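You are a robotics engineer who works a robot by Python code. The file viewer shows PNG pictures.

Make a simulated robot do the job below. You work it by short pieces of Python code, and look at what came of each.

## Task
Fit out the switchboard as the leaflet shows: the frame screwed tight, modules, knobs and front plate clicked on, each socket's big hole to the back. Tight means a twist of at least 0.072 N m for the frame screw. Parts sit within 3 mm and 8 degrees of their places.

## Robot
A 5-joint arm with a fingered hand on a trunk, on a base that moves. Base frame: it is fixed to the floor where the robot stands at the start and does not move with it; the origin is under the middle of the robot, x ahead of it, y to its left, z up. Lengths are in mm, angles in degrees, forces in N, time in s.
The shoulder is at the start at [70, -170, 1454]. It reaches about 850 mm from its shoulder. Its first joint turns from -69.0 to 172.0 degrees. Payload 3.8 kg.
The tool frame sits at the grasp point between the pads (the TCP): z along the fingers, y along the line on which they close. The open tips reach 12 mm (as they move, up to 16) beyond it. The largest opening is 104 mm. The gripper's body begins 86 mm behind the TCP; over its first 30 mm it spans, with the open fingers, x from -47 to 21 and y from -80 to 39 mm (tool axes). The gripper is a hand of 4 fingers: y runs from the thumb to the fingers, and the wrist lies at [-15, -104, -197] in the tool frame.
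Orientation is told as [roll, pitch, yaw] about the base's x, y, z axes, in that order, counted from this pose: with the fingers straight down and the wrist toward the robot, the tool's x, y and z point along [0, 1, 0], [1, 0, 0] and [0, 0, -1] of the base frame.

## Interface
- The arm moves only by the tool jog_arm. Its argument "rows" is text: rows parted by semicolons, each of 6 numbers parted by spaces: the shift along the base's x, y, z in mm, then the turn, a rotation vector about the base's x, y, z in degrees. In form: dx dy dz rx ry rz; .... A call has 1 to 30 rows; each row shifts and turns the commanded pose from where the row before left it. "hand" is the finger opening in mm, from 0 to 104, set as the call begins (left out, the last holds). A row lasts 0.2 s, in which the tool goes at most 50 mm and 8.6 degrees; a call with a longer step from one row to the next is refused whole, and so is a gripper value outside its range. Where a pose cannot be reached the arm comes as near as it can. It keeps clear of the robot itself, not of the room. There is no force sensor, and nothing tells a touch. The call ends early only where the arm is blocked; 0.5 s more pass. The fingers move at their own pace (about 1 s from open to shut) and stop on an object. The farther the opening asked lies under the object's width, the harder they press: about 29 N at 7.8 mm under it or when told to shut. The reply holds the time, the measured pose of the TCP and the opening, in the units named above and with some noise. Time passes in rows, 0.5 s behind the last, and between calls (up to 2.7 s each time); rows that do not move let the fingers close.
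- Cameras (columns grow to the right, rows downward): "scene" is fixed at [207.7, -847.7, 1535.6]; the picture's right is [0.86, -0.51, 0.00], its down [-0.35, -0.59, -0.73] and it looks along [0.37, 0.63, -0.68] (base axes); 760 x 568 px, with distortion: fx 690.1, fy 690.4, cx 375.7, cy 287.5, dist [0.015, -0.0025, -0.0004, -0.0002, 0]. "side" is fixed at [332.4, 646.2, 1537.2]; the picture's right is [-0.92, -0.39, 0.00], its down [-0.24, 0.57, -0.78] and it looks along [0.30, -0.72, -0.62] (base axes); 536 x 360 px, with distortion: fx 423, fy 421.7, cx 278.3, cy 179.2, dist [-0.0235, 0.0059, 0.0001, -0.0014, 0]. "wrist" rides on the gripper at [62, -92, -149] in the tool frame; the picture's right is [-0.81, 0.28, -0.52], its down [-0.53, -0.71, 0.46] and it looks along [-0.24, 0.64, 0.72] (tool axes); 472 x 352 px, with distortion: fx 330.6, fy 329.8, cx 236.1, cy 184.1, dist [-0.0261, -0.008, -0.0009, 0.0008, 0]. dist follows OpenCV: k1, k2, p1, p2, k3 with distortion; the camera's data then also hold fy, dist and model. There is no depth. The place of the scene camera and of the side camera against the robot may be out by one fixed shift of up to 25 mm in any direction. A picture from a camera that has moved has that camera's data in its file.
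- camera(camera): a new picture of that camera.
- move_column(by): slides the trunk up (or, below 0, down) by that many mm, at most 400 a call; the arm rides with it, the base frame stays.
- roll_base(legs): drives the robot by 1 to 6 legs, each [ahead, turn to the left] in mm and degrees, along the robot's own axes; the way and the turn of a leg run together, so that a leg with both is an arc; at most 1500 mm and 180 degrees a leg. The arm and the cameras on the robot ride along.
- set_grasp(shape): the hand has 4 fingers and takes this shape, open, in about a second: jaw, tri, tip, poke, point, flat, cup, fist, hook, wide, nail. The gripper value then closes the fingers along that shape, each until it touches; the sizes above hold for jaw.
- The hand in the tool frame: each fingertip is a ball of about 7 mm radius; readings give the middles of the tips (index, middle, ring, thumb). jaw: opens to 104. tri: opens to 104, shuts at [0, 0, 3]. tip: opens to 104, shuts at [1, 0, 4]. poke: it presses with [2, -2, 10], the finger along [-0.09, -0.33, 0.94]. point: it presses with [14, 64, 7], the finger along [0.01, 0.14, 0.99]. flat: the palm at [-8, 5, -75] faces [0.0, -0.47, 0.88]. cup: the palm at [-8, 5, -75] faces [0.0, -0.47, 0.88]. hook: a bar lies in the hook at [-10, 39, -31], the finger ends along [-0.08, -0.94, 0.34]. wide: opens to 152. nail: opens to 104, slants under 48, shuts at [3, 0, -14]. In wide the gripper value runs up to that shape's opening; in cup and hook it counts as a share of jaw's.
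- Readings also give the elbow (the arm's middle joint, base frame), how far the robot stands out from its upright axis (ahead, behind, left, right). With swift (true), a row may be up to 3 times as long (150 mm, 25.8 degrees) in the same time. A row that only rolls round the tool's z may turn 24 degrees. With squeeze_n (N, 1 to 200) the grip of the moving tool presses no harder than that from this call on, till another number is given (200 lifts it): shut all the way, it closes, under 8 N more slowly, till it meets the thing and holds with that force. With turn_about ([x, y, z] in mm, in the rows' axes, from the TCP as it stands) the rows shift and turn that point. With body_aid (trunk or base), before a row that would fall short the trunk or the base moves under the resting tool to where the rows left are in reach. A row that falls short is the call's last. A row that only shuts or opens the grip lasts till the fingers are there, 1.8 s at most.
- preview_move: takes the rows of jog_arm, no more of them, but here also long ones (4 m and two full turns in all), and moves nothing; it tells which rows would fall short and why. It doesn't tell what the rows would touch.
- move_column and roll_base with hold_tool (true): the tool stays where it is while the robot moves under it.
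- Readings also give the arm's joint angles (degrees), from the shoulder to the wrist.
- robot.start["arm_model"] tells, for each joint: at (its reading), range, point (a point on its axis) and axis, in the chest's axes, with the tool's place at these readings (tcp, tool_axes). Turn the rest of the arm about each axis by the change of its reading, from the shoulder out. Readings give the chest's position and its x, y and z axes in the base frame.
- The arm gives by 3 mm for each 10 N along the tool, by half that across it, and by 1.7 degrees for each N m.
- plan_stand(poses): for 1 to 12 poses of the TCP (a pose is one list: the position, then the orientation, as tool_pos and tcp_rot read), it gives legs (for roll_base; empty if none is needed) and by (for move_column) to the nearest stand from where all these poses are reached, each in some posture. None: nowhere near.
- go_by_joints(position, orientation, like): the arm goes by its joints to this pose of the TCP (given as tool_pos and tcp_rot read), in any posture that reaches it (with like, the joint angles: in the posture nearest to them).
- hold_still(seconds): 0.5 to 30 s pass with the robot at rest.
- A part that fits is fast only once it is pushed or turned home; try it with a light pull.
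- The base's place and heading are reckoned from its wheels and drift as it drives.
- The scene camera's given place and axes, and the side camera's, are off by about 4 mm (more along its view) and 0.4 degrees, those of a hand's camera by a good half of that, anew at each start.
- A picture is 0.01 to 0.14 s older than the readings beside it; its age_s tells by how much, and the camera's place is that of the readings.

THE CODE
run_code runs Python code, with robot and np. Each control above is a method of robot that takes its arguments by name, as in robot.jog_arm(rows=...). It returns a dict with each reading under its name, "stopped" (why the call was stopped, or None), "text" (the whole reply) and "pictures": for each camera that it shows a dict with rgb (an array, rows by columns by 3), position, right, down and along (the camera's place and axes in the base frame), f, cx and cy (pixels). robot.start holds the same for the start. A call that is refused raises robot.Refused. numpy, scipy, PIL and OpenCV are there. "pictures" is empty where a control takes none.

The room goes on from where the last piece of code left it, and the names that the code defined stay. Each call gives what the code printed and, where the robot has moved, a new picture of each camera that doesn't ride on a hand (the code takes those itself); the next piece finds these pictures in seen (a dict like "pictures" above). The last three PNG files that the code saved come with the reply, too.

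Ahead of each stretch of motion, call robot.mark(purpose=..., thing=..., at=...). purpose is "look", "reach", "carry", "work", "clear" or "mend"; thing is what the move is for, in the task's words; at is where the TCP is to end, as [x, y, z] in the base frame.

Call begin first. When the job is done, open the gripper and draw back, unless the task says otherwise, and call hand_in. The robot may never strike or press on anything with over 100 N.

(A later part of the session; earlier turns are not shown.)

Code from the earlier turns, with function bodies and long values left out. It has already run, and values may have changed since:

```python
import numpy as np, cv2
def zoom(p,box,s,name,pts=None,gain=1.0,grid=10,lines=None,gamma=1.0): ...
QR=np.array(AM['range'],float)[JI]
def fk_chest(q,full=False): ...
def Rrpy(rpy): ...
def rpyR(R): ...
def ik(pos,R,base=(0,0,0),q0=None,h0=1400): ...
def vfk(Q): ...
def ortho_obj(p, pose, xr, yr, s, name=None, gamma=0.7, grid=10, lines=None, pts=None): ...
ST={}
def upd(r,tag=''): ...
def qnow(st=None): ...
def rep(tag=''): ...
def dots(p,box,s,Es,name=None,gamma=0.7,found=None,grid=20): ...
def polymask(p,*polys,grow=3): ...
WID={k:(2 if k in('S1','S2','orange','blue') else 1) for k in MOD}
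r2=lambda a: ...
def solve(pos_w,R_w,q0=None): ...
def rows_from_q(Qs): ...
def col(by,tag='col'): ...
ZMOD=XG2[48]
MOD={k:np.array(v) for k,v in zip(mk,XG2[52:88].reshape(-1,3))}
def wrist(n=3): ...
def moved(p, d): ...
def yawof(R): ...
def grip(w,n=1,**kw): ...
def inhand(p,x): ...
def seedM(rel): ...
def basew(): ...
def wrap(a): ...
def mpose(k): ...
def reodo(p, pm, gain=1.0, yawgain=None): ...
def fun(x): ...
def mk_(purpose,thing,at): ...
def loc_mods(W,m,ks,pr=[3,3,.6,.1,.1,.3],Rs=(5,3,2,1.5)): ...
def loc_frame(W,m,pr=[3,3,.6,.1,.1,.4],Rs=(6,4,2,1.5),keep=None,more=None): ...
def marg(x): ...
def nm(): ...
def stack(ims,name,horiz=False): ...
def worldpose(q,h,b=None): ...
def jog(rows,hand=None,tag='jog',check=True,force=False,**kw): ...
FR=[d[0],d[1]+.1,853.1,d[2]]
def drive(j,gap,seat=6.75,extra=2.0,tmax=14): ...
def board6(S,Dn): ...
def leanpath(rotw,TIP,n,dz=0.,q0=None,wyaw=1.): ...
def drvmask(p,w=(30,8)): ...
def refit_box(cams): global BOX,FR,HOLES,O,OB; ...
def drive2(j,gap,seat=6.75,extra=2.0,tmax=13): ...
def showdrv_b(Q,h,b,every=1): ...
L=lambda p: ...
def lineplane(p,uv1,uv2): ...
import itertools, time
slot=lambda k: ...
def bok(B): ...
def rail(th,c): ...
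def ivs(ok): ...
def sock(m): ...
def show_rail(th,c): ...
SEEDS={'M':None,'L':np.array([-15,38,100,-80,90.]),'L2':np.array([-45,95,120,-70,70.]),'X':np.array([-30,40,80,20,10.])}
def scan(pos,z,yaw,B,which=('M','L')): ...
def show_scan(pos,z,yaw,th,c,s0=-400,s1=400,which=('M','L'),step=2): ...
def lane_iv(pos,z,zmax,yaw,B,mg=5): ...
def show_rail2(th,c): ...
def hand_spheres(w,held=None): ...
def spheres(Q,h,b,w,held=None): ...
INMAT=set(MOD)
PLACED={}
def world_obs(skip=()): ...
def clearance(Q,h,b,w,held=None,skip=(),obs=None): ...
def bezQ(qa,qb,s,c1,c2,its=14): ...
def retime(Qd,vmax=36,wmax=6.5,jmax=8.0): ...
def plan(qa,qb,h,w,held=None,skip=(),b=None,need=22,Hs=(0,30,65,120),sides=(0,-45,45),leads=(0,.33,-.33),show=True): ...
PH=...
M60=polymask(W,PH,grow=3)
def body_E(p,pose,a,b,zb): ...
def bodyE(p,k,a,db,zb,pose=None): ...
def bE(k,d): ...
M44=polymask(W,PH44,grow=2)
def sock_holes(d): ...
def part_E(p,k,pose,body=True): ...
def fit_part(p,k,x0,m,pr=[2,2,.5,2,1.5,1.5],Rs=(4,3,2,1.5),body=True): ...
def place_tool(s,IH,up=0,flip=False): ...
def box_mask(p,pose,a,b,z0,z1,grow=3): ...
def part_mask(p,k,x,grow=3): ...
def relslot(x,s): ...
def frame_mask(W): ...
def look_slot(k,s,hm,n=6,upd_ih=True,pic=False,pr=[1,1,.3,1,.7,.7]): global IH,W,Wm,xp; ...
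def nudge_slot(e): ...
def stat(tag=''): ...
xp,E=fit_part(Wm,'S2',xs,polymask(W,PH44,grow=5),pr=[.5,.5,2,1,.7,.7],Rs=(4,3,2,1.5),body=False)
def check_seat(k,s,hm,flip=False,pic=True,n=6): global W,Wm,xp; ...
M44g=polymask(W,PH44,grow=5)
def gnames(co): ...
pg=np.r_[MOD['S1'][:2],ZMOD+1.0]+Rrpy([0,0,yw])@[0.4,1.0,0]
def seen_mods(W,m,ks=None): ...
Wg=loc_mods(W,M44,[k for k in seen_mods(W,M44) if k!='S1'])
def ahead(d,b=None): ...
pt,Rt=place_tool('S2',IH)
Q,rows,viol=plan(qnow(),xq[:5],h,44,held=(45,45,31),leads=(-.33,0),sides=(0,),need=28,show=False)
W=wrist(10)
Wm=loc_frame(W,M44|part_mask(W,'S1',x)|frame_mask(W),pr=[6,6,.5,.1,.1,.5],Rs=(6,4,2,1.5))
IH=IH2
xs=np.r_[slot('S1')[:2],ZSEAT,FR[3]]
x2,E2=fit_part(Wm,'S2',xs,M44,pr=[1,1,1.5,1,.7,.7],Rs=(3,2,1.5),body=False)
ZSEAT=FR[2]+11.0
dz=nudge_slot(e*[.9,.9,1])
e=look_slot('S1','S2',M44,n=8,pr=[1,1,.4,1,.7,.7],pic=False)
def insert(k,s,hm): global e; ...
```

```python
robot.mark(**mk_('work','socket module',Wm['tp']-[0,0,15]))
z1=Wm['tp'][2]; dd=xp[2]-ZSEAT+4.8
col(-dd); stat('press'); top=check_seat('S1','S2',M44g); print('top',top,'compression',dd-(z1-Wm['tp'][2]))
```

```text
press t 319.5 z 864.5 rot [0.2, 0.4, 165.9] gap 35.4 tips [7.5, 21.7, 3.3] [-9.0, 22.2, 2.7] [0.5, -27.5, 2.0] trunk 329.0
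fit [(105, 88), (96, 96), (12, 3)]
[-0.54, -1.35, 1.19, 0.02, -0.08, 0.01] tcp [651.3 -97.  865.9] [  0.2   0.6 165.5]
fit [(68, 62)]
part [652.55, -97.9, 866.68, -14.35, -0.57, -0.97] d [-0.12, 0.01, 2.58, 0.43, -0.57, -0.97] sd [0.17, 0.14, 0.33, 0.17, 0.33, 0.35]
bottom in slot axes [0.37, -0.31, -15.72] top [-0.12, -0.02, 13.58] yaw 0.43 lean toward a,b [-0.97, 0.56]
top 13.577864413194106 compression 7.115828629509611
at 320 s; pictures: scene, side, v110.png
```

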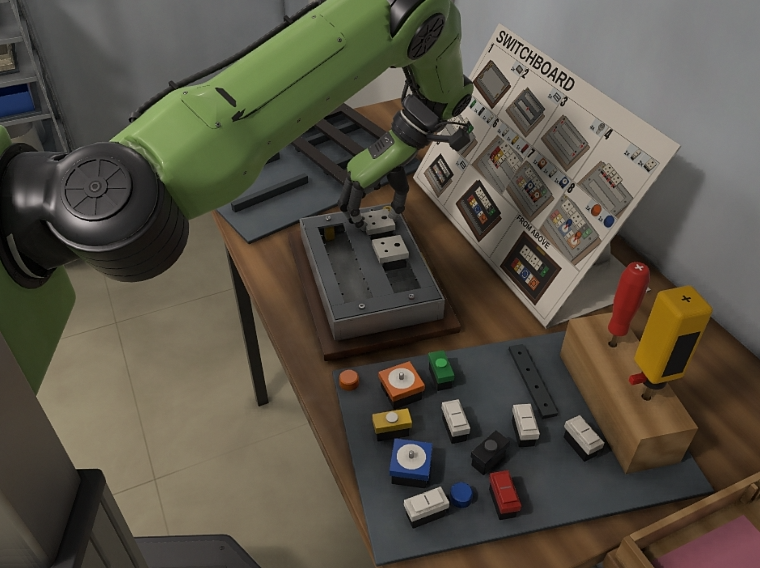

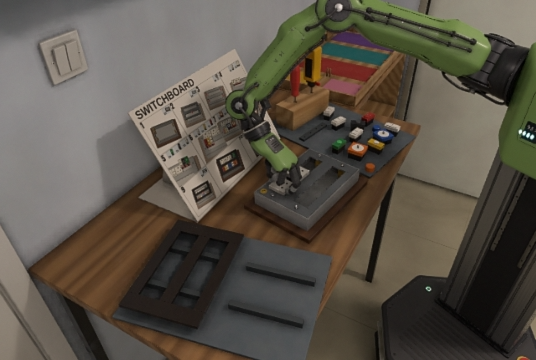

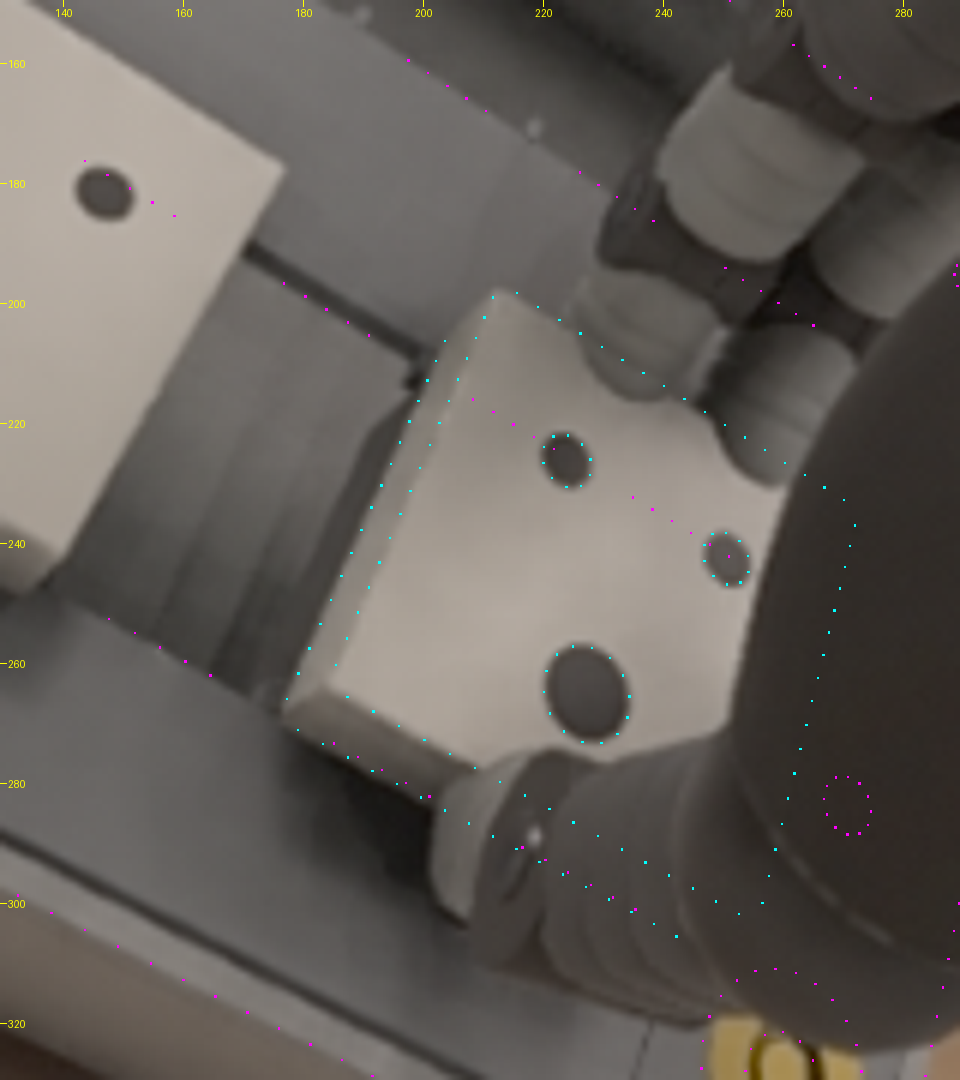

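```python
col(7.0); stat('unload')
grip(52,1)
col(16.5); stat('up')
top=check_seat('S1','S2',polymask(W,PH,grow=5)|M44g); print('top',top,'tcp over frame',Wm['tp'][2]-FR[2])
```

```text
unload t 320.4 z 866.5 rot [0.1, 0.2, 165.6] gap 30.8 tips [8.3, 21.4, 3.9] [-9.3, 22.4, 4.2] [0.3, -25.3, 3.0] trunk 322.0
grip 52 gap 52.9 tips [[8.2, 33.5, 4.3], [-9.3, 34.0, 4.1], [-25.7, -6.8, -55.4], [-0.4, -35.0, 3.1]] t 321.6
up t 322.5 z 880.3 rot [0.2, -0.1, 165.7] gap 52.1 tips [8.2, 33.5, 4.3] [-9.2, 33.0, 4.0] [-0.3, -33.2, 3.4] trunk 306.0
fit [(100, 95), (114, 113), (2, 0)]
[-0.4, -0.2, 0.08, 0.0, 0.3, 0.18] tcp [651.4 -99.3 880.6] [  0.4  -0.3 165.5]
fit [(85, 79)]
part [652.81, -97.59, 864.14, -14.42, -0.36, -0.65] d [0.14, 0.32, 0.04, 0.36, -0.36, -0.65] sd [0.15, 0.14, 0.35, 0.15, 0.31, 0.3]
bottom in slot axes [0.38, 0.17, -18.25] top [0.05, 0.35, 11.04] yaw 0.36 lean toward a,b [-0.65, 0.35]
top 11.044177447787547 tcp over frame 27.476025807546648
at 323 s; pictures: scene, side, v111.png
```

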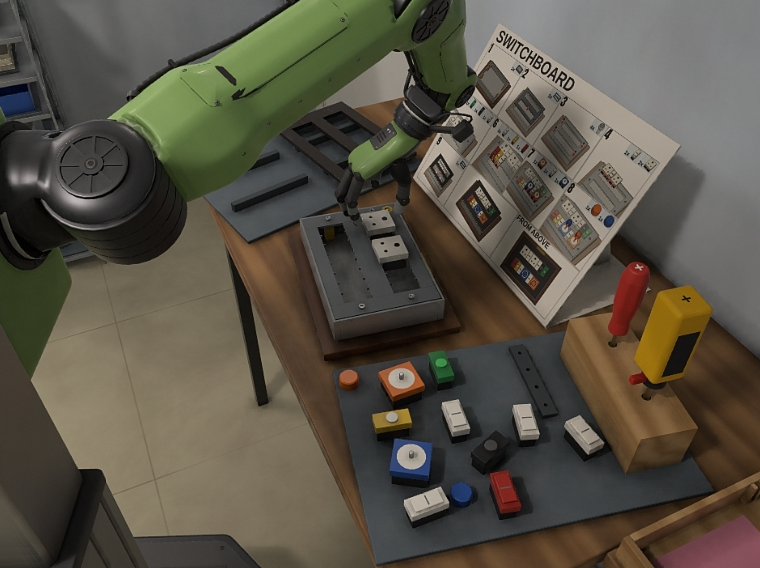

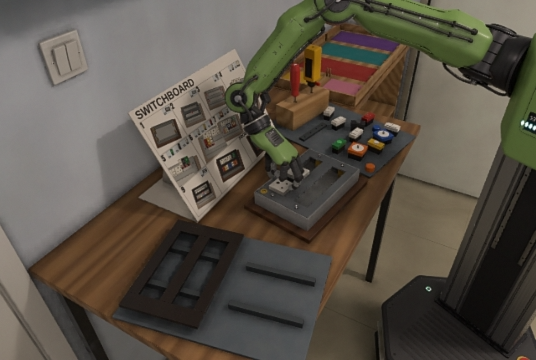

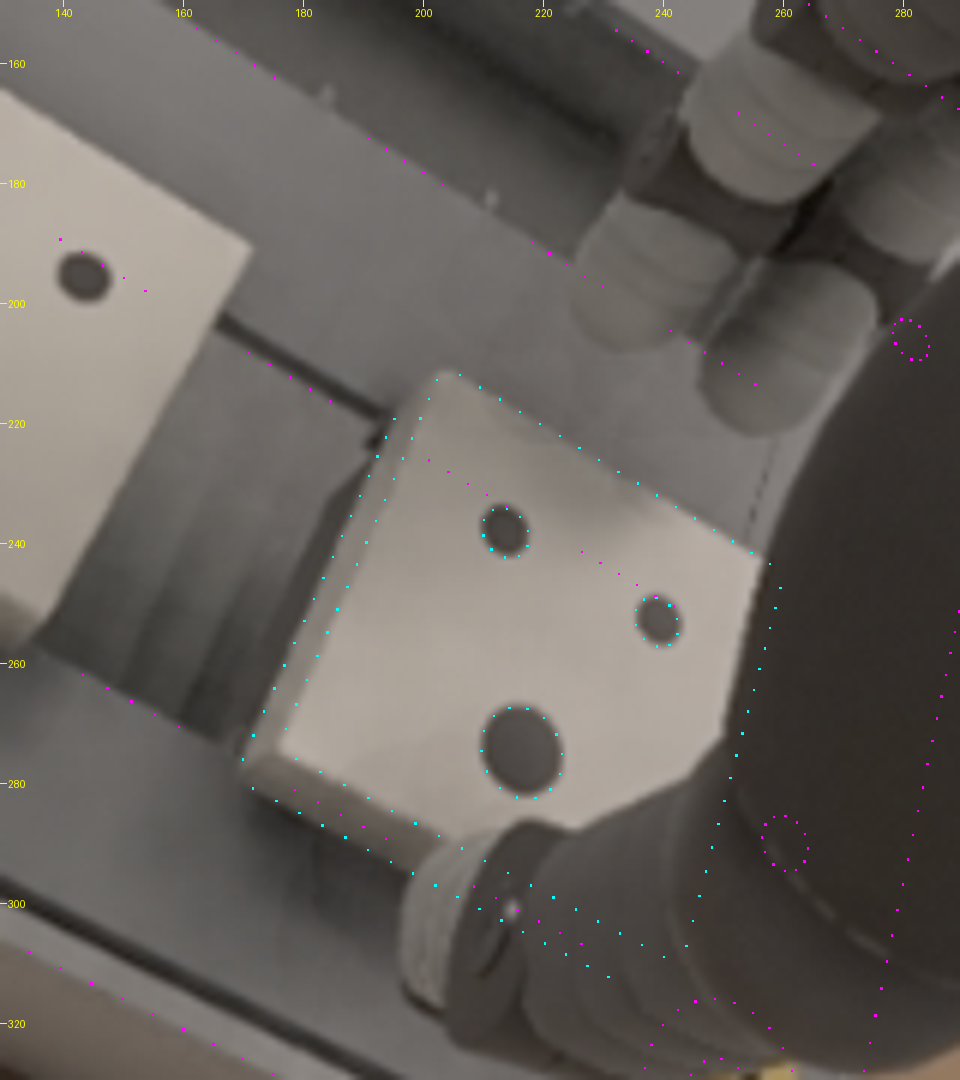

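```python
grip(16,1)
z1=Wm['tp'][2]; col(-9.0); stat('press')
W=wrist(4); xs=np.r_[slot('S2')[:2],ZSEAT,FR[3]]; Wm=loc_frame(W,M44g|part_mask(W,'S1',xs)|frame_mask(W),pr=[3,3,.5,.1,.1,.4],Rs=(4,2,1.5)); print('tcp over seat',Wm['tp'][2]-ZSEAT,'compression',9-(z1-Wm['tp'][2]))
zoom(W,(130,150,290,330),5,nm(),gamma=.6)
```

```text
grip 16 gap 13.7 tips [[8.0, 15.5, 4.5], [-9.0, 15.3, 4.1], [-24.6, -6.8, -54.7], [0.7, -15.1, 3.3]] t 324.0
press t 324.9 z 876.9 rot [0.3, 0.3, 165.8] gap 17.0 tips [8.5, 14.8, 4.0] [-9.0, 15.3, 4.1] [0.7, -15.7, 2.7] trunk 315.0
fit [(105, 91), (108, 107), (6, 3)]
[-1.29, -0.75, -0.28, 0.03, 0.32, 0.18] tcp [649.9 -99.4 876.5] [  0.4   0.  165.6]
tcp over seat 12.359417074599037 compression 4.883391267052389
at 325 s; pictures: scene, side, v112.png
```

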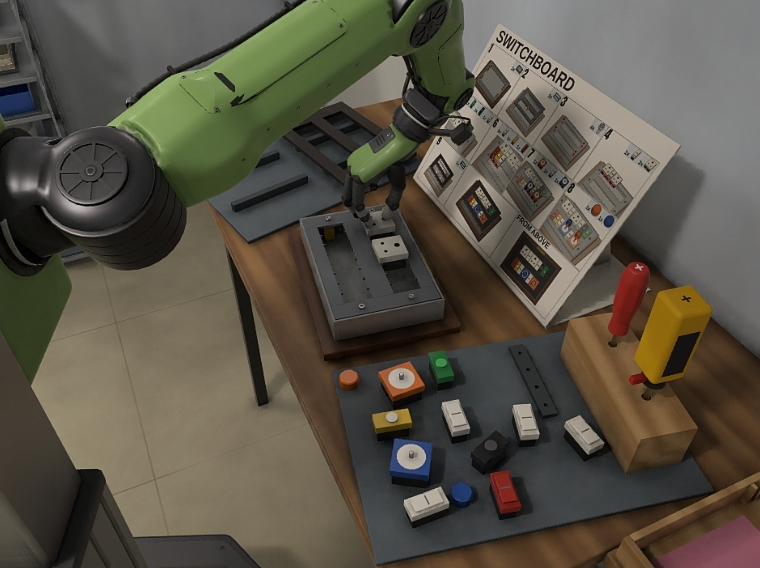

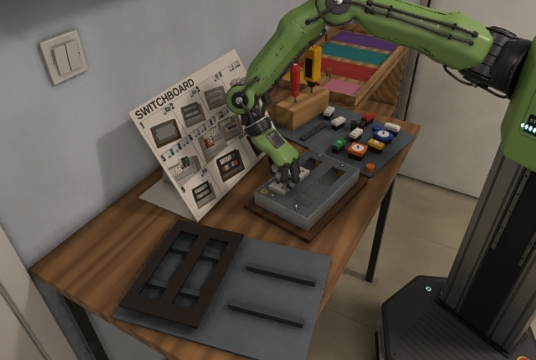

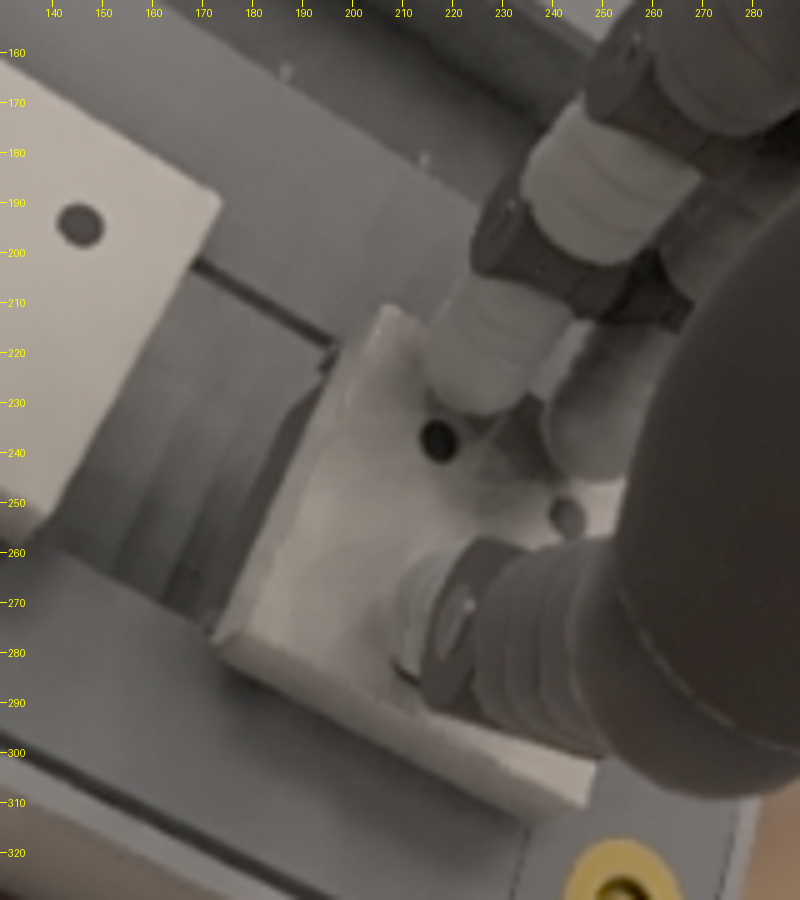

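```python
col(7.0); grip(51,1); col(-12.2); stat('down')
grip(0,1,squeeze_n=2)
col(6); stat('pull')
top=check_seat('S1','S2',M44g|polymask(W,PH,grow=3)); print('top',top,'tcp over frame',Wm['tp'][2]-FR[2])
```

```text
grip 51 gap 49.8 tips [[9.4, 33.3, 4.5], [-9.2, 32.0, 4.0], [-24.6, -6.8, -54.7], [0.4, -33.2, 3.1]] t 326.7
down t 327.6 z 867.6 rot [0.3, 0.3, 165.7] gap 49.9 tips [9.4, 33.3, 4.5] [-9.2, 32.0, 4.0] [0.4, -33.2, 3.1] trunk 320.0
grip 0 gap 40.9 tips [[8.8, 25.8, 4.0], [-9.4, 25.7, 3.7], [-25.4, -6.0, -58.1], [-0.4, -29.8, 3.3]] t 328.9
pull t 329.5 z 873.6 rot [0.2, 0.1, 165.7] gap 39.6 tips [9.6, 25.3, 3.1] [-9.3, 24.0, 3.7] [0.4, -27.2, 2.0] trunk 314.0
fit [(100, 93), (109, 109), (4, 2)]
[-0.76, -0.96, 0.17, -0.03, 0.22, 0.14] tcp [650.6 -99.9 873.3] [  0.3  -0.1 165.5]
fit [(75, 63)]
part [652.87, -97.58, 864.37, -14.58, -0.48, -0.91] d [0.2, 0.33, 0.27, 0.2, -0.48, -0.91] sd [0.17, 0.15, 0.38, 0.16, 0.31, 0.37]
bottom in slot axes [0.57, 0.12, -18.03] top [0.11, 0.37, 11.27] yaw 0.2 lean toward a,b [-0.92, 0.47]
top 11.268425564398171 tcp over frame 20.187877241474666
at 330 s; pictures: scene, side, v113.png
```

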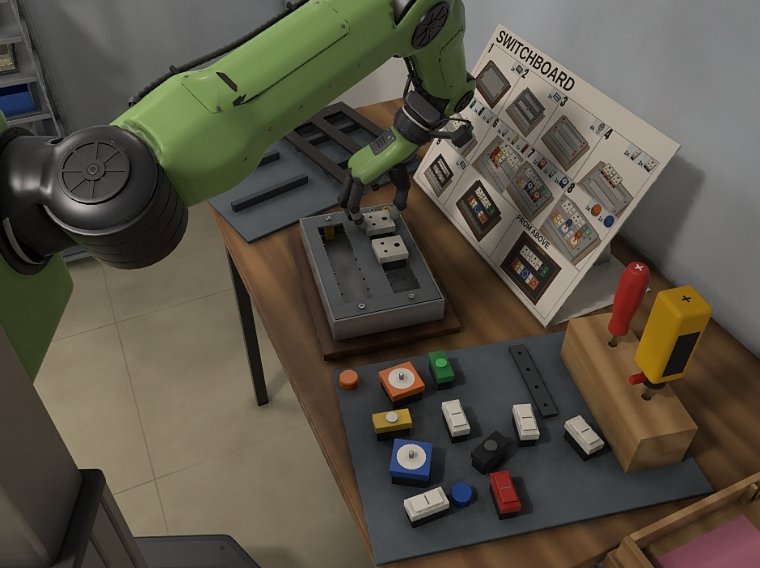

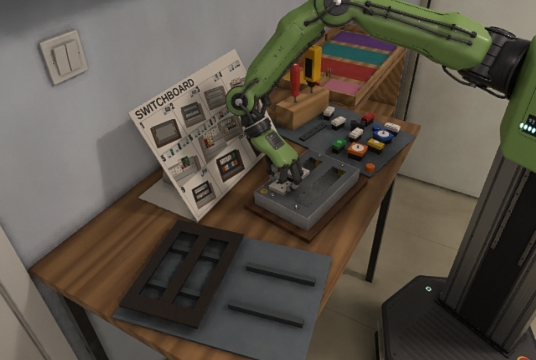

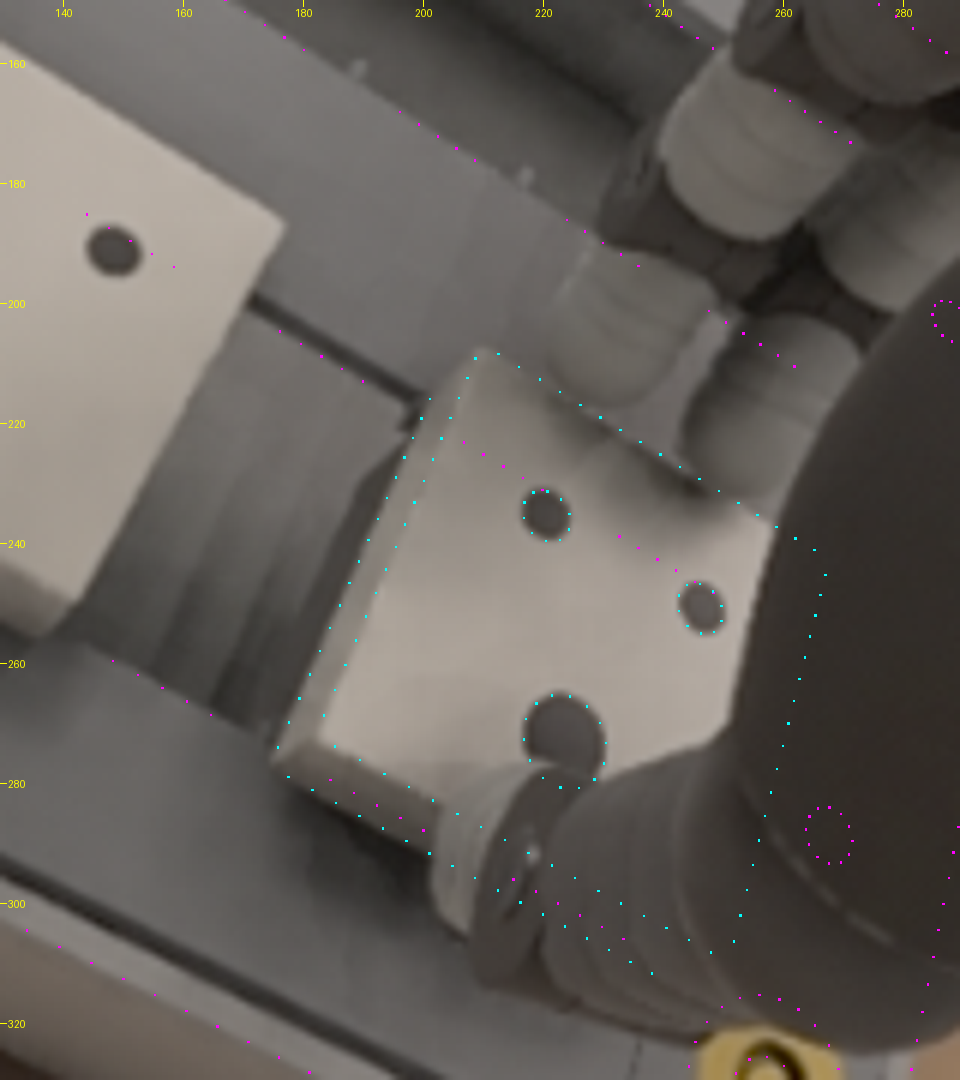

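```python
PLACED['S2']='S1'
def pick_target(k,yw,zoff):
    R=Rrpy([0,0,yw]); return np.r_[MOD[k][:2],ZMOD+zoff]+R@[0.3,0.8,0],R
def go_pick(k,yw,zoff,w,seed,thing,hover=28,clearname=None,dry=False,need=22,**kw):
    global pg,Rg,W,Wm,Q,rows
    pg,Rg=pick_target(k,yw,zoff); xg,e=solve(pg,Rg,seed); print('pick',xg,r2(e),'mg',r2(marg(xg))); assert e<.3
    h=ST['chest position'][2]; hh=min(1486,xg[5]+hover)
    if hh>h+3:
        Q,rows,viol=plan(qnow(),xg[:5],hh,w,need=need,show=3,**kw)
        if dry: return
        assert viol<6
        col(hh-h); Q,rows,viol=plan(qnow(),xg[:5],hh,w,need=need,show=False,**kw) if False else (Q,rows,viol)
        robot.mark(**mk_('reach',thing,pg)); jog(rows,hand=w,squeeze_n=14)
    else:
        Q,rows,viol=plan(qnow(),xg[:5],h,w,need=need,show=3,**kw)
        if dry: return
        assert viol<6
        robot.mark(**mk_('reach',thing,pg)); jog(rows,hand=w,squeeze_n=14)
        if ST['tool_pos'][2]-pg[2]>hover+12: col(pg[2]+hover-ST['tool_pos'][2])
    rep(); look_pick(k)
def look_pick(k,m=None,n=6):
    global W,Wm
    m=M60|M44 if m is None else m
    W=wrist(n); ks=seen_mods(W,m); 
    if k not in ks: ks.append(k)
    Wm=loc_mods(W,m,ks); off=Wm['tR'].T@(np.r_[MOD[k][:2],ZMOD]-Wm['tp']); print(ks,'off',r2(off),'yaw err',r2((yawof(Wm['tR'])-yawof(Rg)+45)%90-45)); return off
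go_pick('W2',MOD['W2'][2],1.3,56,seedM(3),'white switch module',dry=True)
```

```text
pick [ -54.2   54.5   56.5   35.5   52.2 1413.6] 0.01 mg 11.75
plan (0, 45, 0, 30) viol 0.0 rows 17 maxstep 36 mm 7.3 deg 5.9 joint
   0 [ 650.  -98. 1142.] tilt 0 [-60. 132.  74.  68.  38.] 242 tip leaflet
   3 [ 664. -153. 1105.] tilt 3 [-60. 120.  74.  64.  39.] 207 tip leaflet
   6 [ 676. -232. 1055.] tilt 7 [-61. 103.  72.  60.  41.] 163 fore leaflet
   9 [ 674. -323.  998.] tilt 7 [-60.  86.  68.  54.  45.] 110 wrist reddriver
   12 [ 658. -408.  941.] tilt 5 [-59.  71.  64.  47.  49.] 51 fore driver
   15 [ 637. -471.  890.] tilt 2 [-56.  60.  60.  39.  51.] 42 tip W2
   17 [ 624. -498.  865.] tilt 0 [-54.  54.  57.  36.  52.] 20 tip W2
at 330 s; pictures: none, as the robot has not moved
```

```python
robot.mark(**mk_('clear','socket module',Wm['tp']+[0,0,268]))
grip(56,1,squeeze_n=14)
go_pick('W2',MOD['W2'][2],1.3,56,seedM(3),'white switch module')
dots(Wm,(0,0,330,352),3,[np.vstack(Wm['E'])],nm(),gamma=.55)
```

```text
grip 56 gap 54.1 tips [[9.2, 35.8, 4.3], [-9.2, 34.8, 4.6], [-25.0, -7.4, -54.6], [-0.1, -34.6, 3.7]] t 330.5
pick [ -54.3   54.4   56.6   35.5   52.2 1413.9] 0.01 mg 11.75
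plan (0, 45, 0, 30) viol 0.0 rows 17 maxstep 36 mm 7.3 deg 5.9 joint
   0 [ 650.  -98. 1142.] tilt 0 [-60. 132.  74.  68.  38.] 242 tip leaflet
   3 [ 665. -153. 1105.] tilt 3 [-60. 120.  74.  64.  40.] 207 tip leaflet
   6 [ 676. -232. 1055.] tilt 7 [-61. 103.  72.  60.  41.] 163 fore leaflet
   9 [ 675. -323.  998.] tilt 7 [-60.  86.  68.  54.  45.] 110 wrist reddriver
   12 [ 658. -408.  941.] tilt 5 [-59.  71.  64.  47.  48.] 51 fore driver
   15 [ 637. -471.  890.] tilt 2 [-56.  60.  60.  39.  51.] 42 tip W2
   17 [ 624. -498.  865.] tilt 0 [-54.  54.  57.  36.  52.] 20 tip W2
 t 338.0 tcp [624.1, -496.6, 866.5] [0.3, 0.2, 64.4] gap 54.2 q [-54.6  54.7  56.7  35.6  52.5] h 1441.1 base [  85.8 -287.1   61.6] model err [ 0.1 -1.   1. ] [0.06, 0.08, -0.02] 
fit [(75, 61), (75, 51), (10, 9), (102, 101), (61, 60)]
[-1.68, -0.61, -0.6, -0.04, -0.1, -0.01] tcp [ 623.6 -501.   864.5] [ 0.2  0.2 64. ]
['W1', 'green', 'W3', 'orange', 'W2'] off [0.21, 1.86, 28.63] yaw err 0.02
at 338 s; pictures: scene, side, v114.png
```

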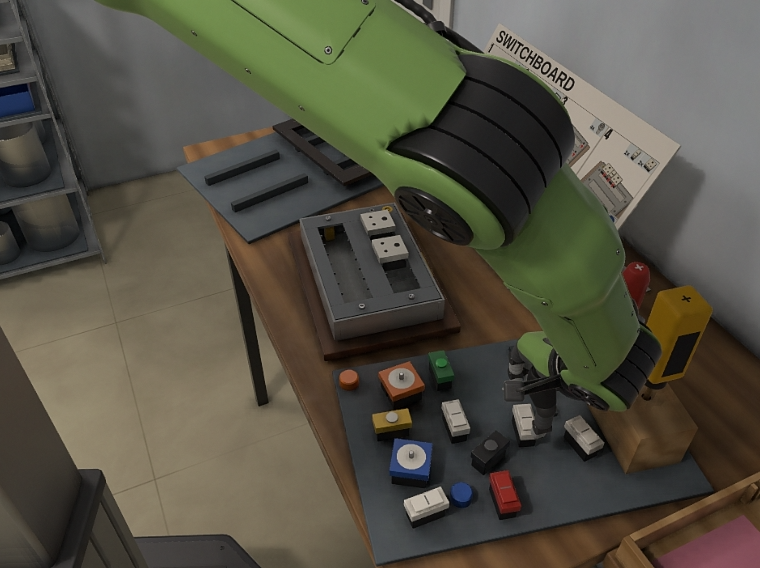

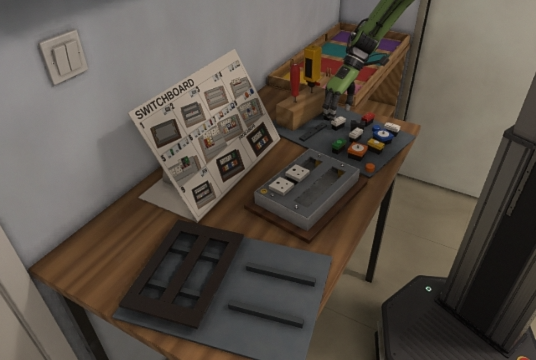

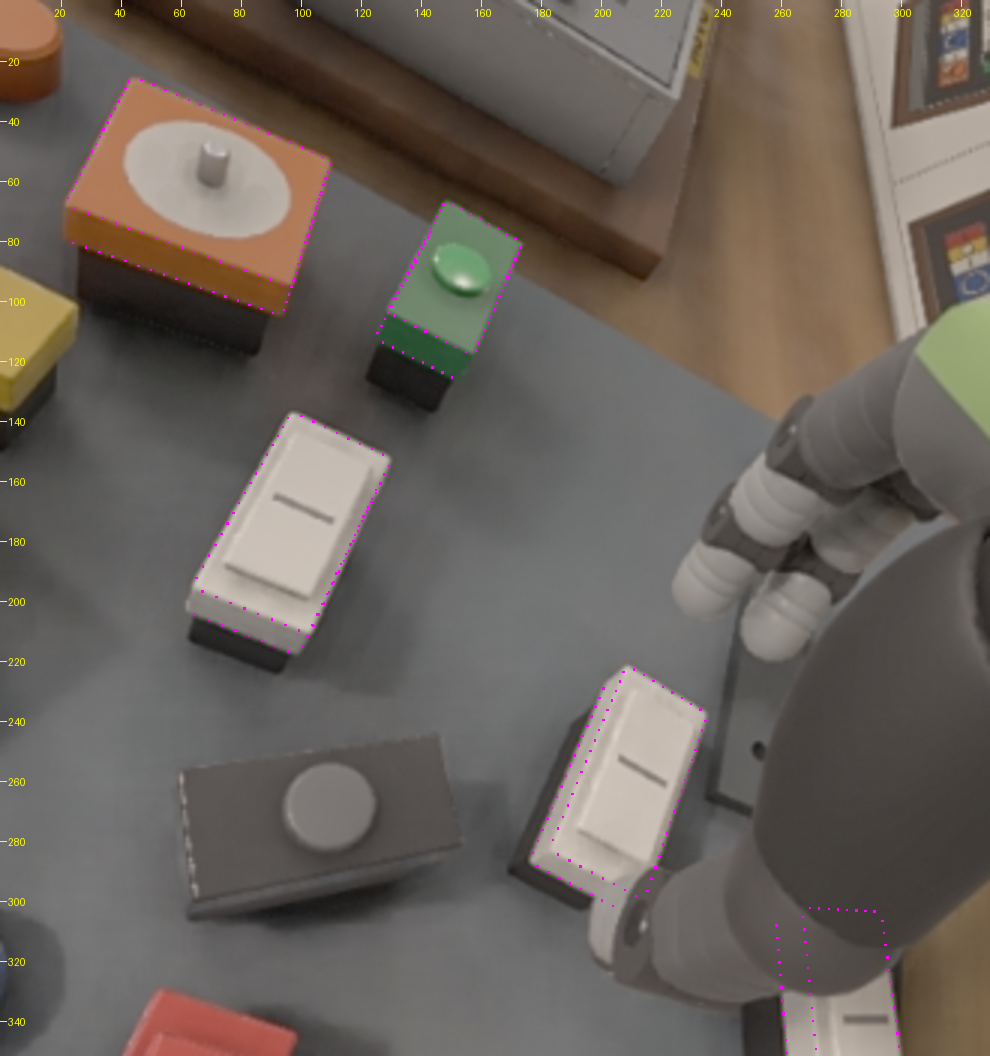

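```python
def do_pick(k,zoff,sq=14,hm=None,tol=(-0.9,0.7),pic=True):
    global W,Wg,IH
    hm=M44 if hm is None else hm
    reodo(W,Wm,0.6,0.2)
    col(ZMOD+zoff-Wm['tp'][2]); stat()
    W=wrist(4); m=M60|hm; ks=seen_mods(W,m); Wg0=loc_mods(W,m,ks+([k] if k not in ks else [])); off=Wg0['tR'].T@(np.r_[MOD[k][:2],ZMOD]-Wg0['tp']); print('off',r2(off))
    if not tol[0]<off[2]-zoff<tol[1]: col(zoff-off[2]); stat('adjust')
    grip(0,1,squeeze_n=sq)
    W=wrist(8); ks=[j for j in seen_mods(W,hm) if j!=k]
    Wg=loc_mods(W,hm|part_mask(W,k,mpose(k)),ks) if ks else moved(W,np.r_[Wg0['tp']-W['tp'],0,0,0])
    x,E=fit_part(Wg,k,mpose(k),hm,pr=[2,2,.12,2,.3,.3]); IH=inhand(Wg,x); print('in hand',r2(IH[0]),'yaw in hand',r2((x[3]-yawof(Wg['tR'])+45)%90-45)); INMAT.discard(k)
    if pic: dots(Wg,(150,170,290,320),6,[E],nm(),gamma=.5)
do_pick('W2',1.3)
```

```text
t 339.1 z 839.4 rot [0.0, 0.1, 64.4] gap 54.2 tips [9.2, 35.8, 4.3] [-9.2, 34.8, 4.6] [-0.1, -34.6, 3.7] trunk 73.0
fit [(75, 59), (75, 57), (19, 17), (89, 87), (51, 50)]
[0.34, -1.97, -0.87, -0.05, 0.02, -0.01] tcp [ 624.  -501.5  837.6] [ 0.   0.2 64. ]
off [0.94, 2.06, 1.71]
grip 0 gap 41.4 tips [[9.3, 27.2, 4.8], [-8.9, 27.1, 3.1], [-25.4, -7.3, -57.9], [0.2, -28.6, 3.0]] t 340.2
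fit [(75, 61), (73, 59), (23, 17), (89, 87)]
[0.44, -0.62, -1.31, -0.03, -0.02, -0.03] tcp [ 623.9 -500.7  837.3] [ 0.1  0.2 64. ]
fit [(73, 72)]
part [623.82, -500.12, 835.86, 64.31, 0.29, 0.01] d [-0.26, -0.86, 0.01, 0.35, 0.29, 0.01] sd [0.07, 0.07, 0.11, 0.13, 0.12, 0.19]
in hand [0.38, 0.48, 1.41] yaw in hand 0.34
at 340 s; pictures: scene, side, v115.png
```

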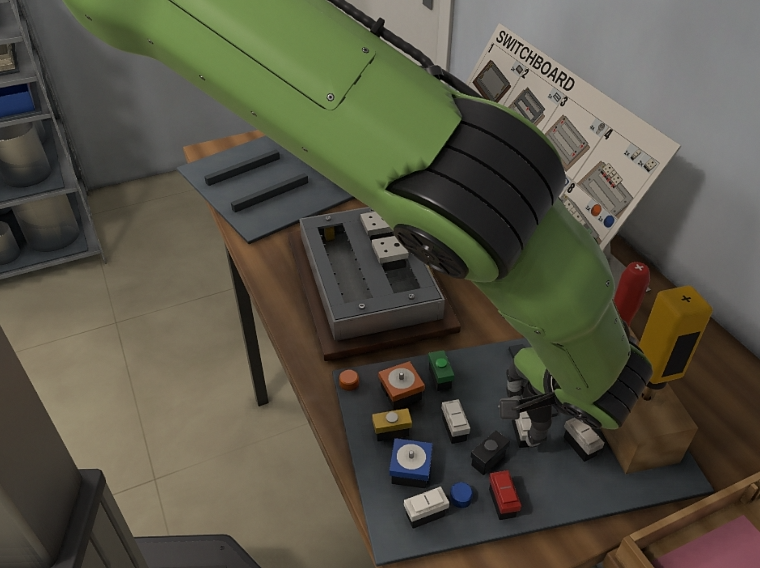

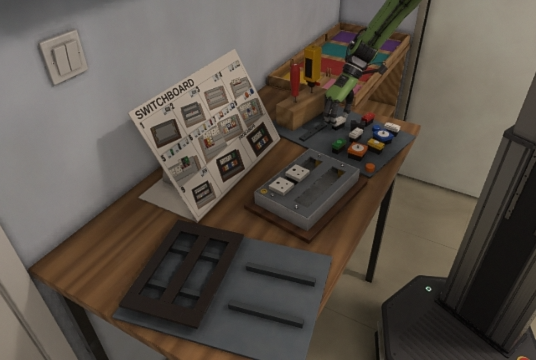

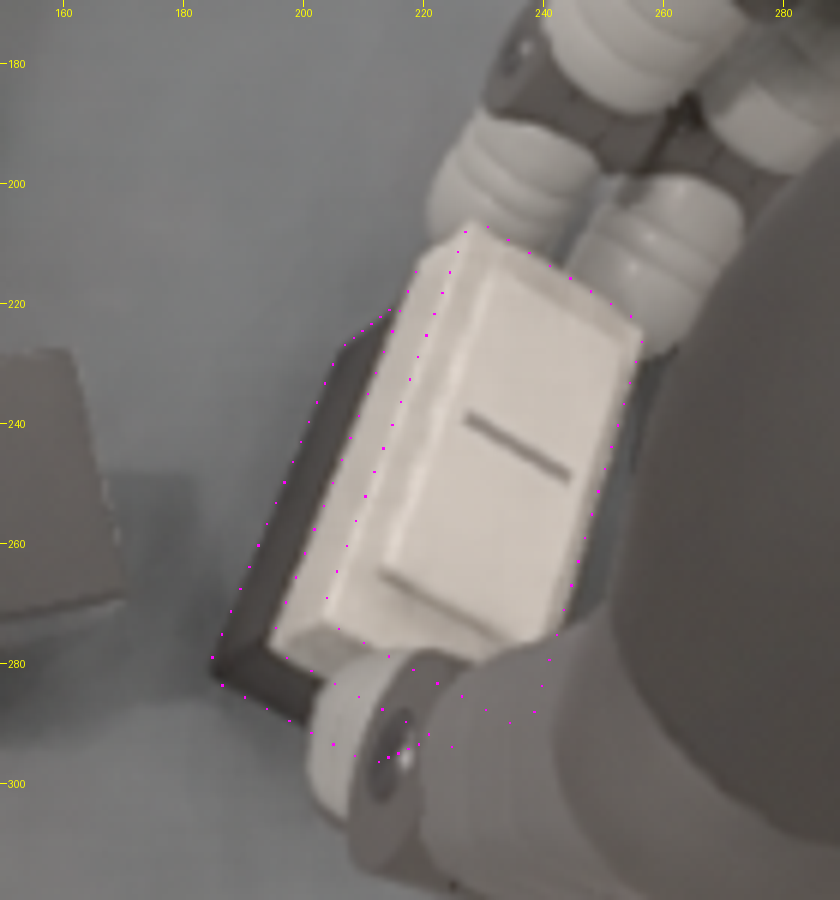

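```python
def held_dims(k):
    R=IH[1]; a=45; b=22.5*WID[k]
    return (a,b,29.3+IH[0][2]) if abs(R[0,0])>.7 else (b,a,29.3+IH[0][2])
def place_pose(s,tool_yaw,up=0):
    o=[place_tool(s,IH,up,f)+(f,) for f in (False,True)]
    return min(o,key=lambda t:abs(wrap(yawof(t[1])-tool_yaw)))
def go_place(k,s,tool_yaw,seed,thing,w=44,over=14,drive=0,dry=False,need=25,leads=(-.33,0),**kw):
    global pt,Rt,FLIP,Q,rows
    pt,Rt,FLIP=place_pose(s,tool_yaw); b=ahead(drive); xq,e=ik(pt,Rt,b,seed,1250); print('place',r2(pt),rpyR(Rt),xq,r2(e),'mg',r2(marg(xq))); assert e<.3
    h=ST['chest position'][2]; hh=xq[5]+18.3+over; lift=0
    if hh>h-3: lift=hh-h+3; print('lift first',lift)
    Q,rows,viol=plan(qnow(),xq[:5],h+lift,w,held=held_dims(k),leads=leads,need=need,show=3,**kw)
    if dry: return
    assert viol<8
    robot.mark(**mk_('carry',thing,pt))
    if lift: col(lift)
    jog(rows)
    if drive: upd(robot.roll_base(legs=[[float(drive),0]]),'base')
    W_=wrist(2); d=pt[2]+18.3+over-W_['tp'][2]; print('tcp',W_['tp'],'down',d)
    assert np.linalg.norm((W_['tp']-pt)[:2])<15
    if d<-3: col(d)
    rep()
go_place('W2','Wa',FR[3],SEEDS['L'],'white switch module',dry=True)
```

```text
place [643.51, -130.78, 865.52] [ -0.2   0.2 -15.1] [  -0.2   36.1  115.3 -107.1   78.9 1262.3] 0.0 mg 7.87
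plan (0, -45, 0, 0) viol 0.0 rows 22 maxstep 30 mm 6.8 deg 8.4 joint
   0 [ 625. -500.  837.] tilt 0 [-54.  55.  57.  35.  52.] 3 held table
   3 [ 652. -445.  862.] tilt 5 [-57.  64.  67.  25.  66.] 26 held table
   6 [ 679. -378.  885.] tilt 7 [-59.  74.  80.   7.  81.] 48 held table
   9 [ 680. -369.  883.] tilt 13 [-58.  73.  91. -17.  80.] 45 held table
   12 [ 678. -347.  900.] tilt 20 [-53.  70. 102. -42.  78.] 63 tip box
   15 [ 677. -279.  937.] tilt 17 [-37.  60. 111. -66.  78.] 52 held box
   18 [ 666. -206.  977.] tilt 11 [-19.  48. 115. -88.  77.] 80 held S2
   21 [ 649. -146. 1009.] tilt 2 [  -4.   38.  116. -103.   78.] 113 held S2
   22 [ 644. -131. 1017.] tilt 0 [  -0.   36.  115. -107.   79.] 121 held S1
at 340 s; pictures: none, as the robot has not moved
```

```python
def plan(qa,qb,h,w,held=None,skip=(),b=None,need=22,Hs=(0,30,65,120),sides=(0,-45,45),leads=(0,.33,-.33),show=True):
    b=basew() if b is None else b; obs=world_obs(skip); s=np.linspace(0,1,25); d=(fk_chest(qb)[0]-fk_chest(qa)[0])*[1,1,0]; nr=np.r_[-d[1],d[0],0]/(np.linalg.norm(d)+1e-9); best=None
    c0=clearance(np.array([qa,qb]),h,b,w,held,obs=obs)[0]; req=np.minimum(need,np.minimum(c0[0]-1+s*90,c0[1]-1+(1-s)*90))
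    for ld in leads:
      for sd in sides:
        for H1 in Hs:
            for H2 in Hs:
                c1=np.array([0,0,H1])+sd*nr+ld*d; c2=np.array([0,0,H2])+sd*nr+ld*d
                Q=bezQ(qa,qb,s,c1,c2,its=20); c,who=clearance(Q,h,b,w,held,obs=obs); _,T=retime(Q); p=vfk(Q)[0]
                L=np.linalg.norm(np.diff(p,axis=0),axis=1).sum(); rough=np.linalg.norm(np.diff(Q,2,axis=0),axis=1).sum()/2+np.linalg.norm(np.diff(p,2,axis=0),axis=1).sum()/8
                cost=T+L/60+1.5*np.maximum(0,req-c).max()+rough
                if best is None or cost<best[0]: best=(cost,c1,c2,(ld,sd,H1,H2),np.maximum(0,req-c).max())
    _,c1,c2,par,viol=best; Q,T=retime(bezQ(qa,qb,np.linspace(0,1,61),c1,c2,its=25)); rows=rows_from_q(Q)
    c,who=clearance(Q,h,b,w,held,obs=obs); print('plan',par,'viol %.1f rows %d maxstep %.0f mm %.1f deg %.1f joint'%(viol,len(rows),np.linalg.norm(rows[:,:3],axis=1).max(),np.linalg.norm(rows[:,3:],axis=1).max(),np.abs(np.diff(Q,axis=0)).max()))
    if show:
        for i,q in enumerate(Q):
            if show is not True and i%show and i!=len(Q)-1: continue
            p,R=worldpose(q,h,b); print('  ',i,np.round(p),'tilt %.0f'%np.degrees(np.arccos(np.clip(-R[2,2],-1,1))),np.round(q),'%.0f'%c[i],*who[i])
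    return Q,rows,viol
go_place('W2','Wa',FR[3],SEEDS['L'],'white switch module',dry=True)
```

```text
place [643.51, -130.78, 865.52] [ -0.2   0.2 -15.1] [  -0.2   36.1  115.3 -107.1   78.9 1262.3] 0.0 mg 7.87
plan (0, -45, 0, 0) viol 0.0 rows 22 maxstep 30 mm 6.8 deg 8.4 joint
   0 [ 625. -500.  837.] tilt 0 [-54.  55.  57.  35.  52.] 3 held table
   3 [ 652. -445.  862.] tilt 5 [-57.  64.  67.  25.  66.] 26 held table
   6 [ 679. -378.  885.] tilt 7 [-59.  74.  80.   7.  81.] 48 held table
   9 [ 680. -369.  883.] tilt 13 [-58.  73.  91. -17.  80.] 45 held table
   12 [ 678. -347.  900.] tilt 20 [-53.  70. 102. -42.  78.] 63 tip box
   15 [ 677. -279.  937.] tilt 17 [-37.  60. 111. -66.  78.] 52 held box
   18 [ 666. -206.  977.] tilt 11 [-19.  48. 115. -88.  77.] 80 held S2
   21 [ 649. -146. 1009.] tilt 2 [  -4.   38.  116. -103.   78.] 113 held S2
   22 [ 644. -131. 1017.] tilt 0 [  -0.   36.  115. -107.   79.] 121 held S1
at 340 s; pictures: none, as the robot has not moved
```

```python
from scipy.optimize import minimize
plan_old=plan
def plan(qa,qb,h,w,held=None,skip=(),b=None,need=22,show=True,**kw):
    b=basew() if b is None else b; obs=world_obs(skip); qa=np.array(qa,float); qb=np.array(qb,float)
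    def basis(s): t=s[:,None]; return np.hstack([4*t*(1-t)**3,6*t*t*(1-t)**2,4*t**3*(1-t)])
    s=np.linspace(0,1,33); Bz=basis(s); Ql=qa+(qb-qa)*s[:,None]
    c0=clearance(np.array([qa,qb]),h,b,w,held,obs=obs)[0]; pa,pb=fk_chest(qa)[0],fk_chest(qb)[0]
    # keep only obstacles that can matter
    def cost(x,full=False):
        Q=Ql+Bz@x.reshape(3,5); p,R,_,_=vfk(Q); dp=np.diff(p,axis=0); dl=np.linalg.norm(dp,axis=1); la=np.r_[0,np.cumsum(dl)]
        req=np.minimum(need,np.minimum(c0[0]-.5+.45*la,c0[1]-.5+.45*(la[-1]-la)))
        c=clearance(Q,h,b,w,held,obs=obs)[0]; v=np.maximum(0,req-c); dq=np.diff(Q,axis=0)
        lim=np.maximum(0,np.minimum(QR[:,0]+2,Ql)-Q)+np.maximum(0,Q-np.maximum(QR[:,1]-2,Ql)); tilt=np.degrees(np.arccos(np.clip(-R[:,2,2],-1,1)))
        J=(dl**2).sum()*32/400**2*6+(dq**2).sum()*32/150**2*5+(np.diff(p,2,axis=0)**2).sum()*32**3/1500**2+(np.diff(Q,2,axis=0)**2).sum()*32**3/500**2+.05*(v**2).sum()+(lim**2).sum()+(tilt**2).mean()/400
        return (J,v.max()) if full else J
    best=None; d=(pb-pa)*[1,1,0]; nr=np.r_[-d[1],d[0],0]/(np.linalg.norm(d)+1e-9); inits=[np.zeros(15)]
    for H,sd in ((50,0),(100,45),(100,-45)):
        c_=np.array([0,0,H])+sd*nr; inits.append(np.linalg.lstsq(Bz,bezQ(qa,qb,s,c_,c_)-Ql,rcond=None)[0].ravel())
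    for x0 in sorted(inits,key=cost)[:2]:
        r=minimize(cost,x0,method='L-BFGS-B',options=dict(maxiter=45,eps=.02))
        if best is None or r.fun<best.fun: best=r
    viol=cost(best.x,True)[1]; s2=np.linspace(0,1,81); Q,T=retime(qa+(qb-qa)*s2[:,None]+basis(s2)@best.x.reshape(3,5)); rows=rows_from_q(Q)
    c,who=clearance(Q,h,b,w,held,obs=obs); print('plan cost %.1f viol %.1f rows %d maxstep %.0f mm %.1f deg %.1f joint'%(best.fun,viol,len(rows),np.linalg.norm(rows[:,:3],axis=1).max(),np.linalg.norm(rows[:,3:],axis=1).max(),np.abs(np.diff(Q,axis=0)).max()))
    if show:
        for i,q in enumerate(Q):
            if show is not True and i%show and i not in (1,2,len(Q)-2,len(Q)-1): continue
            p,R=worldpose(q,h,b); print('  ',i,np.round(p),'tilt %.0f'%np.degrees(np.arccos(np.clip(-R[2,2],-1,1))),np.round(q),'%.0f'%c[i],*who[i])
    return Q,rows,viol
t0=time.time(); go_place('W2','Wa',FR[3],SEEDS['L'],'white switch module',dry=True); print(time.time()-t0)
```

```text
place [643.51, -130.78, 865.52] [ -0.2   0.2 -15.1] [  -0.2   36.1  115.3 -107.1   78.9 1262.3] 0.0 mg 7.87
plan cost 15.7 viol 0.6 rows 22 maxstep 24 mm 6.0 deg 8.2 joint
   0 [ 625. -500.  837.] tilt 0 [-54.  55.  57.  35.  52.] 3 held table
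   1 [ 633. -487.  847.] tilt 1 [-56.  58.  60.  34.  54.] 12 held table
   2 [ 641. -469.  855.] tilt 2 [-57.  61.  64.  30.  56.] 20 held table
   3 [ 649. -447.  861.] tilt 4 [-58.  64.  68.  25.  58.] 26 held table
   6 [ 668. -382.  869.] tilt 7 [-56.  68.  81.   6.  65.] 32 held table
   9 [ 682. -323.  882.] tilt 10 [-50.  67.  92. -17.  70.] 39 held board
   12 [ 686. -268.  907.] tilt 12 [-40.  61. 102. -42.  73.] 28 held box
   15 [ 678. -218.  941.] tilt 10 [-28.  52. 110. -66.  75.] 52 held S2
   18 [ 661. -173.  977.] tilt 6 [-15.  44. 114. -87.  77.] 80 held S2
   21 [ 647. -139. 1008.] tilt 1 [  -3.   37.  116. -103.   78.] 113 held S2
   22 [ 644. -131. 1017.] tilt 0 [  -0.   36.  115. -107.   79.] 121 held S1
29.877792596817017
at 340 s; pictures: none, as the robot has not moved
```

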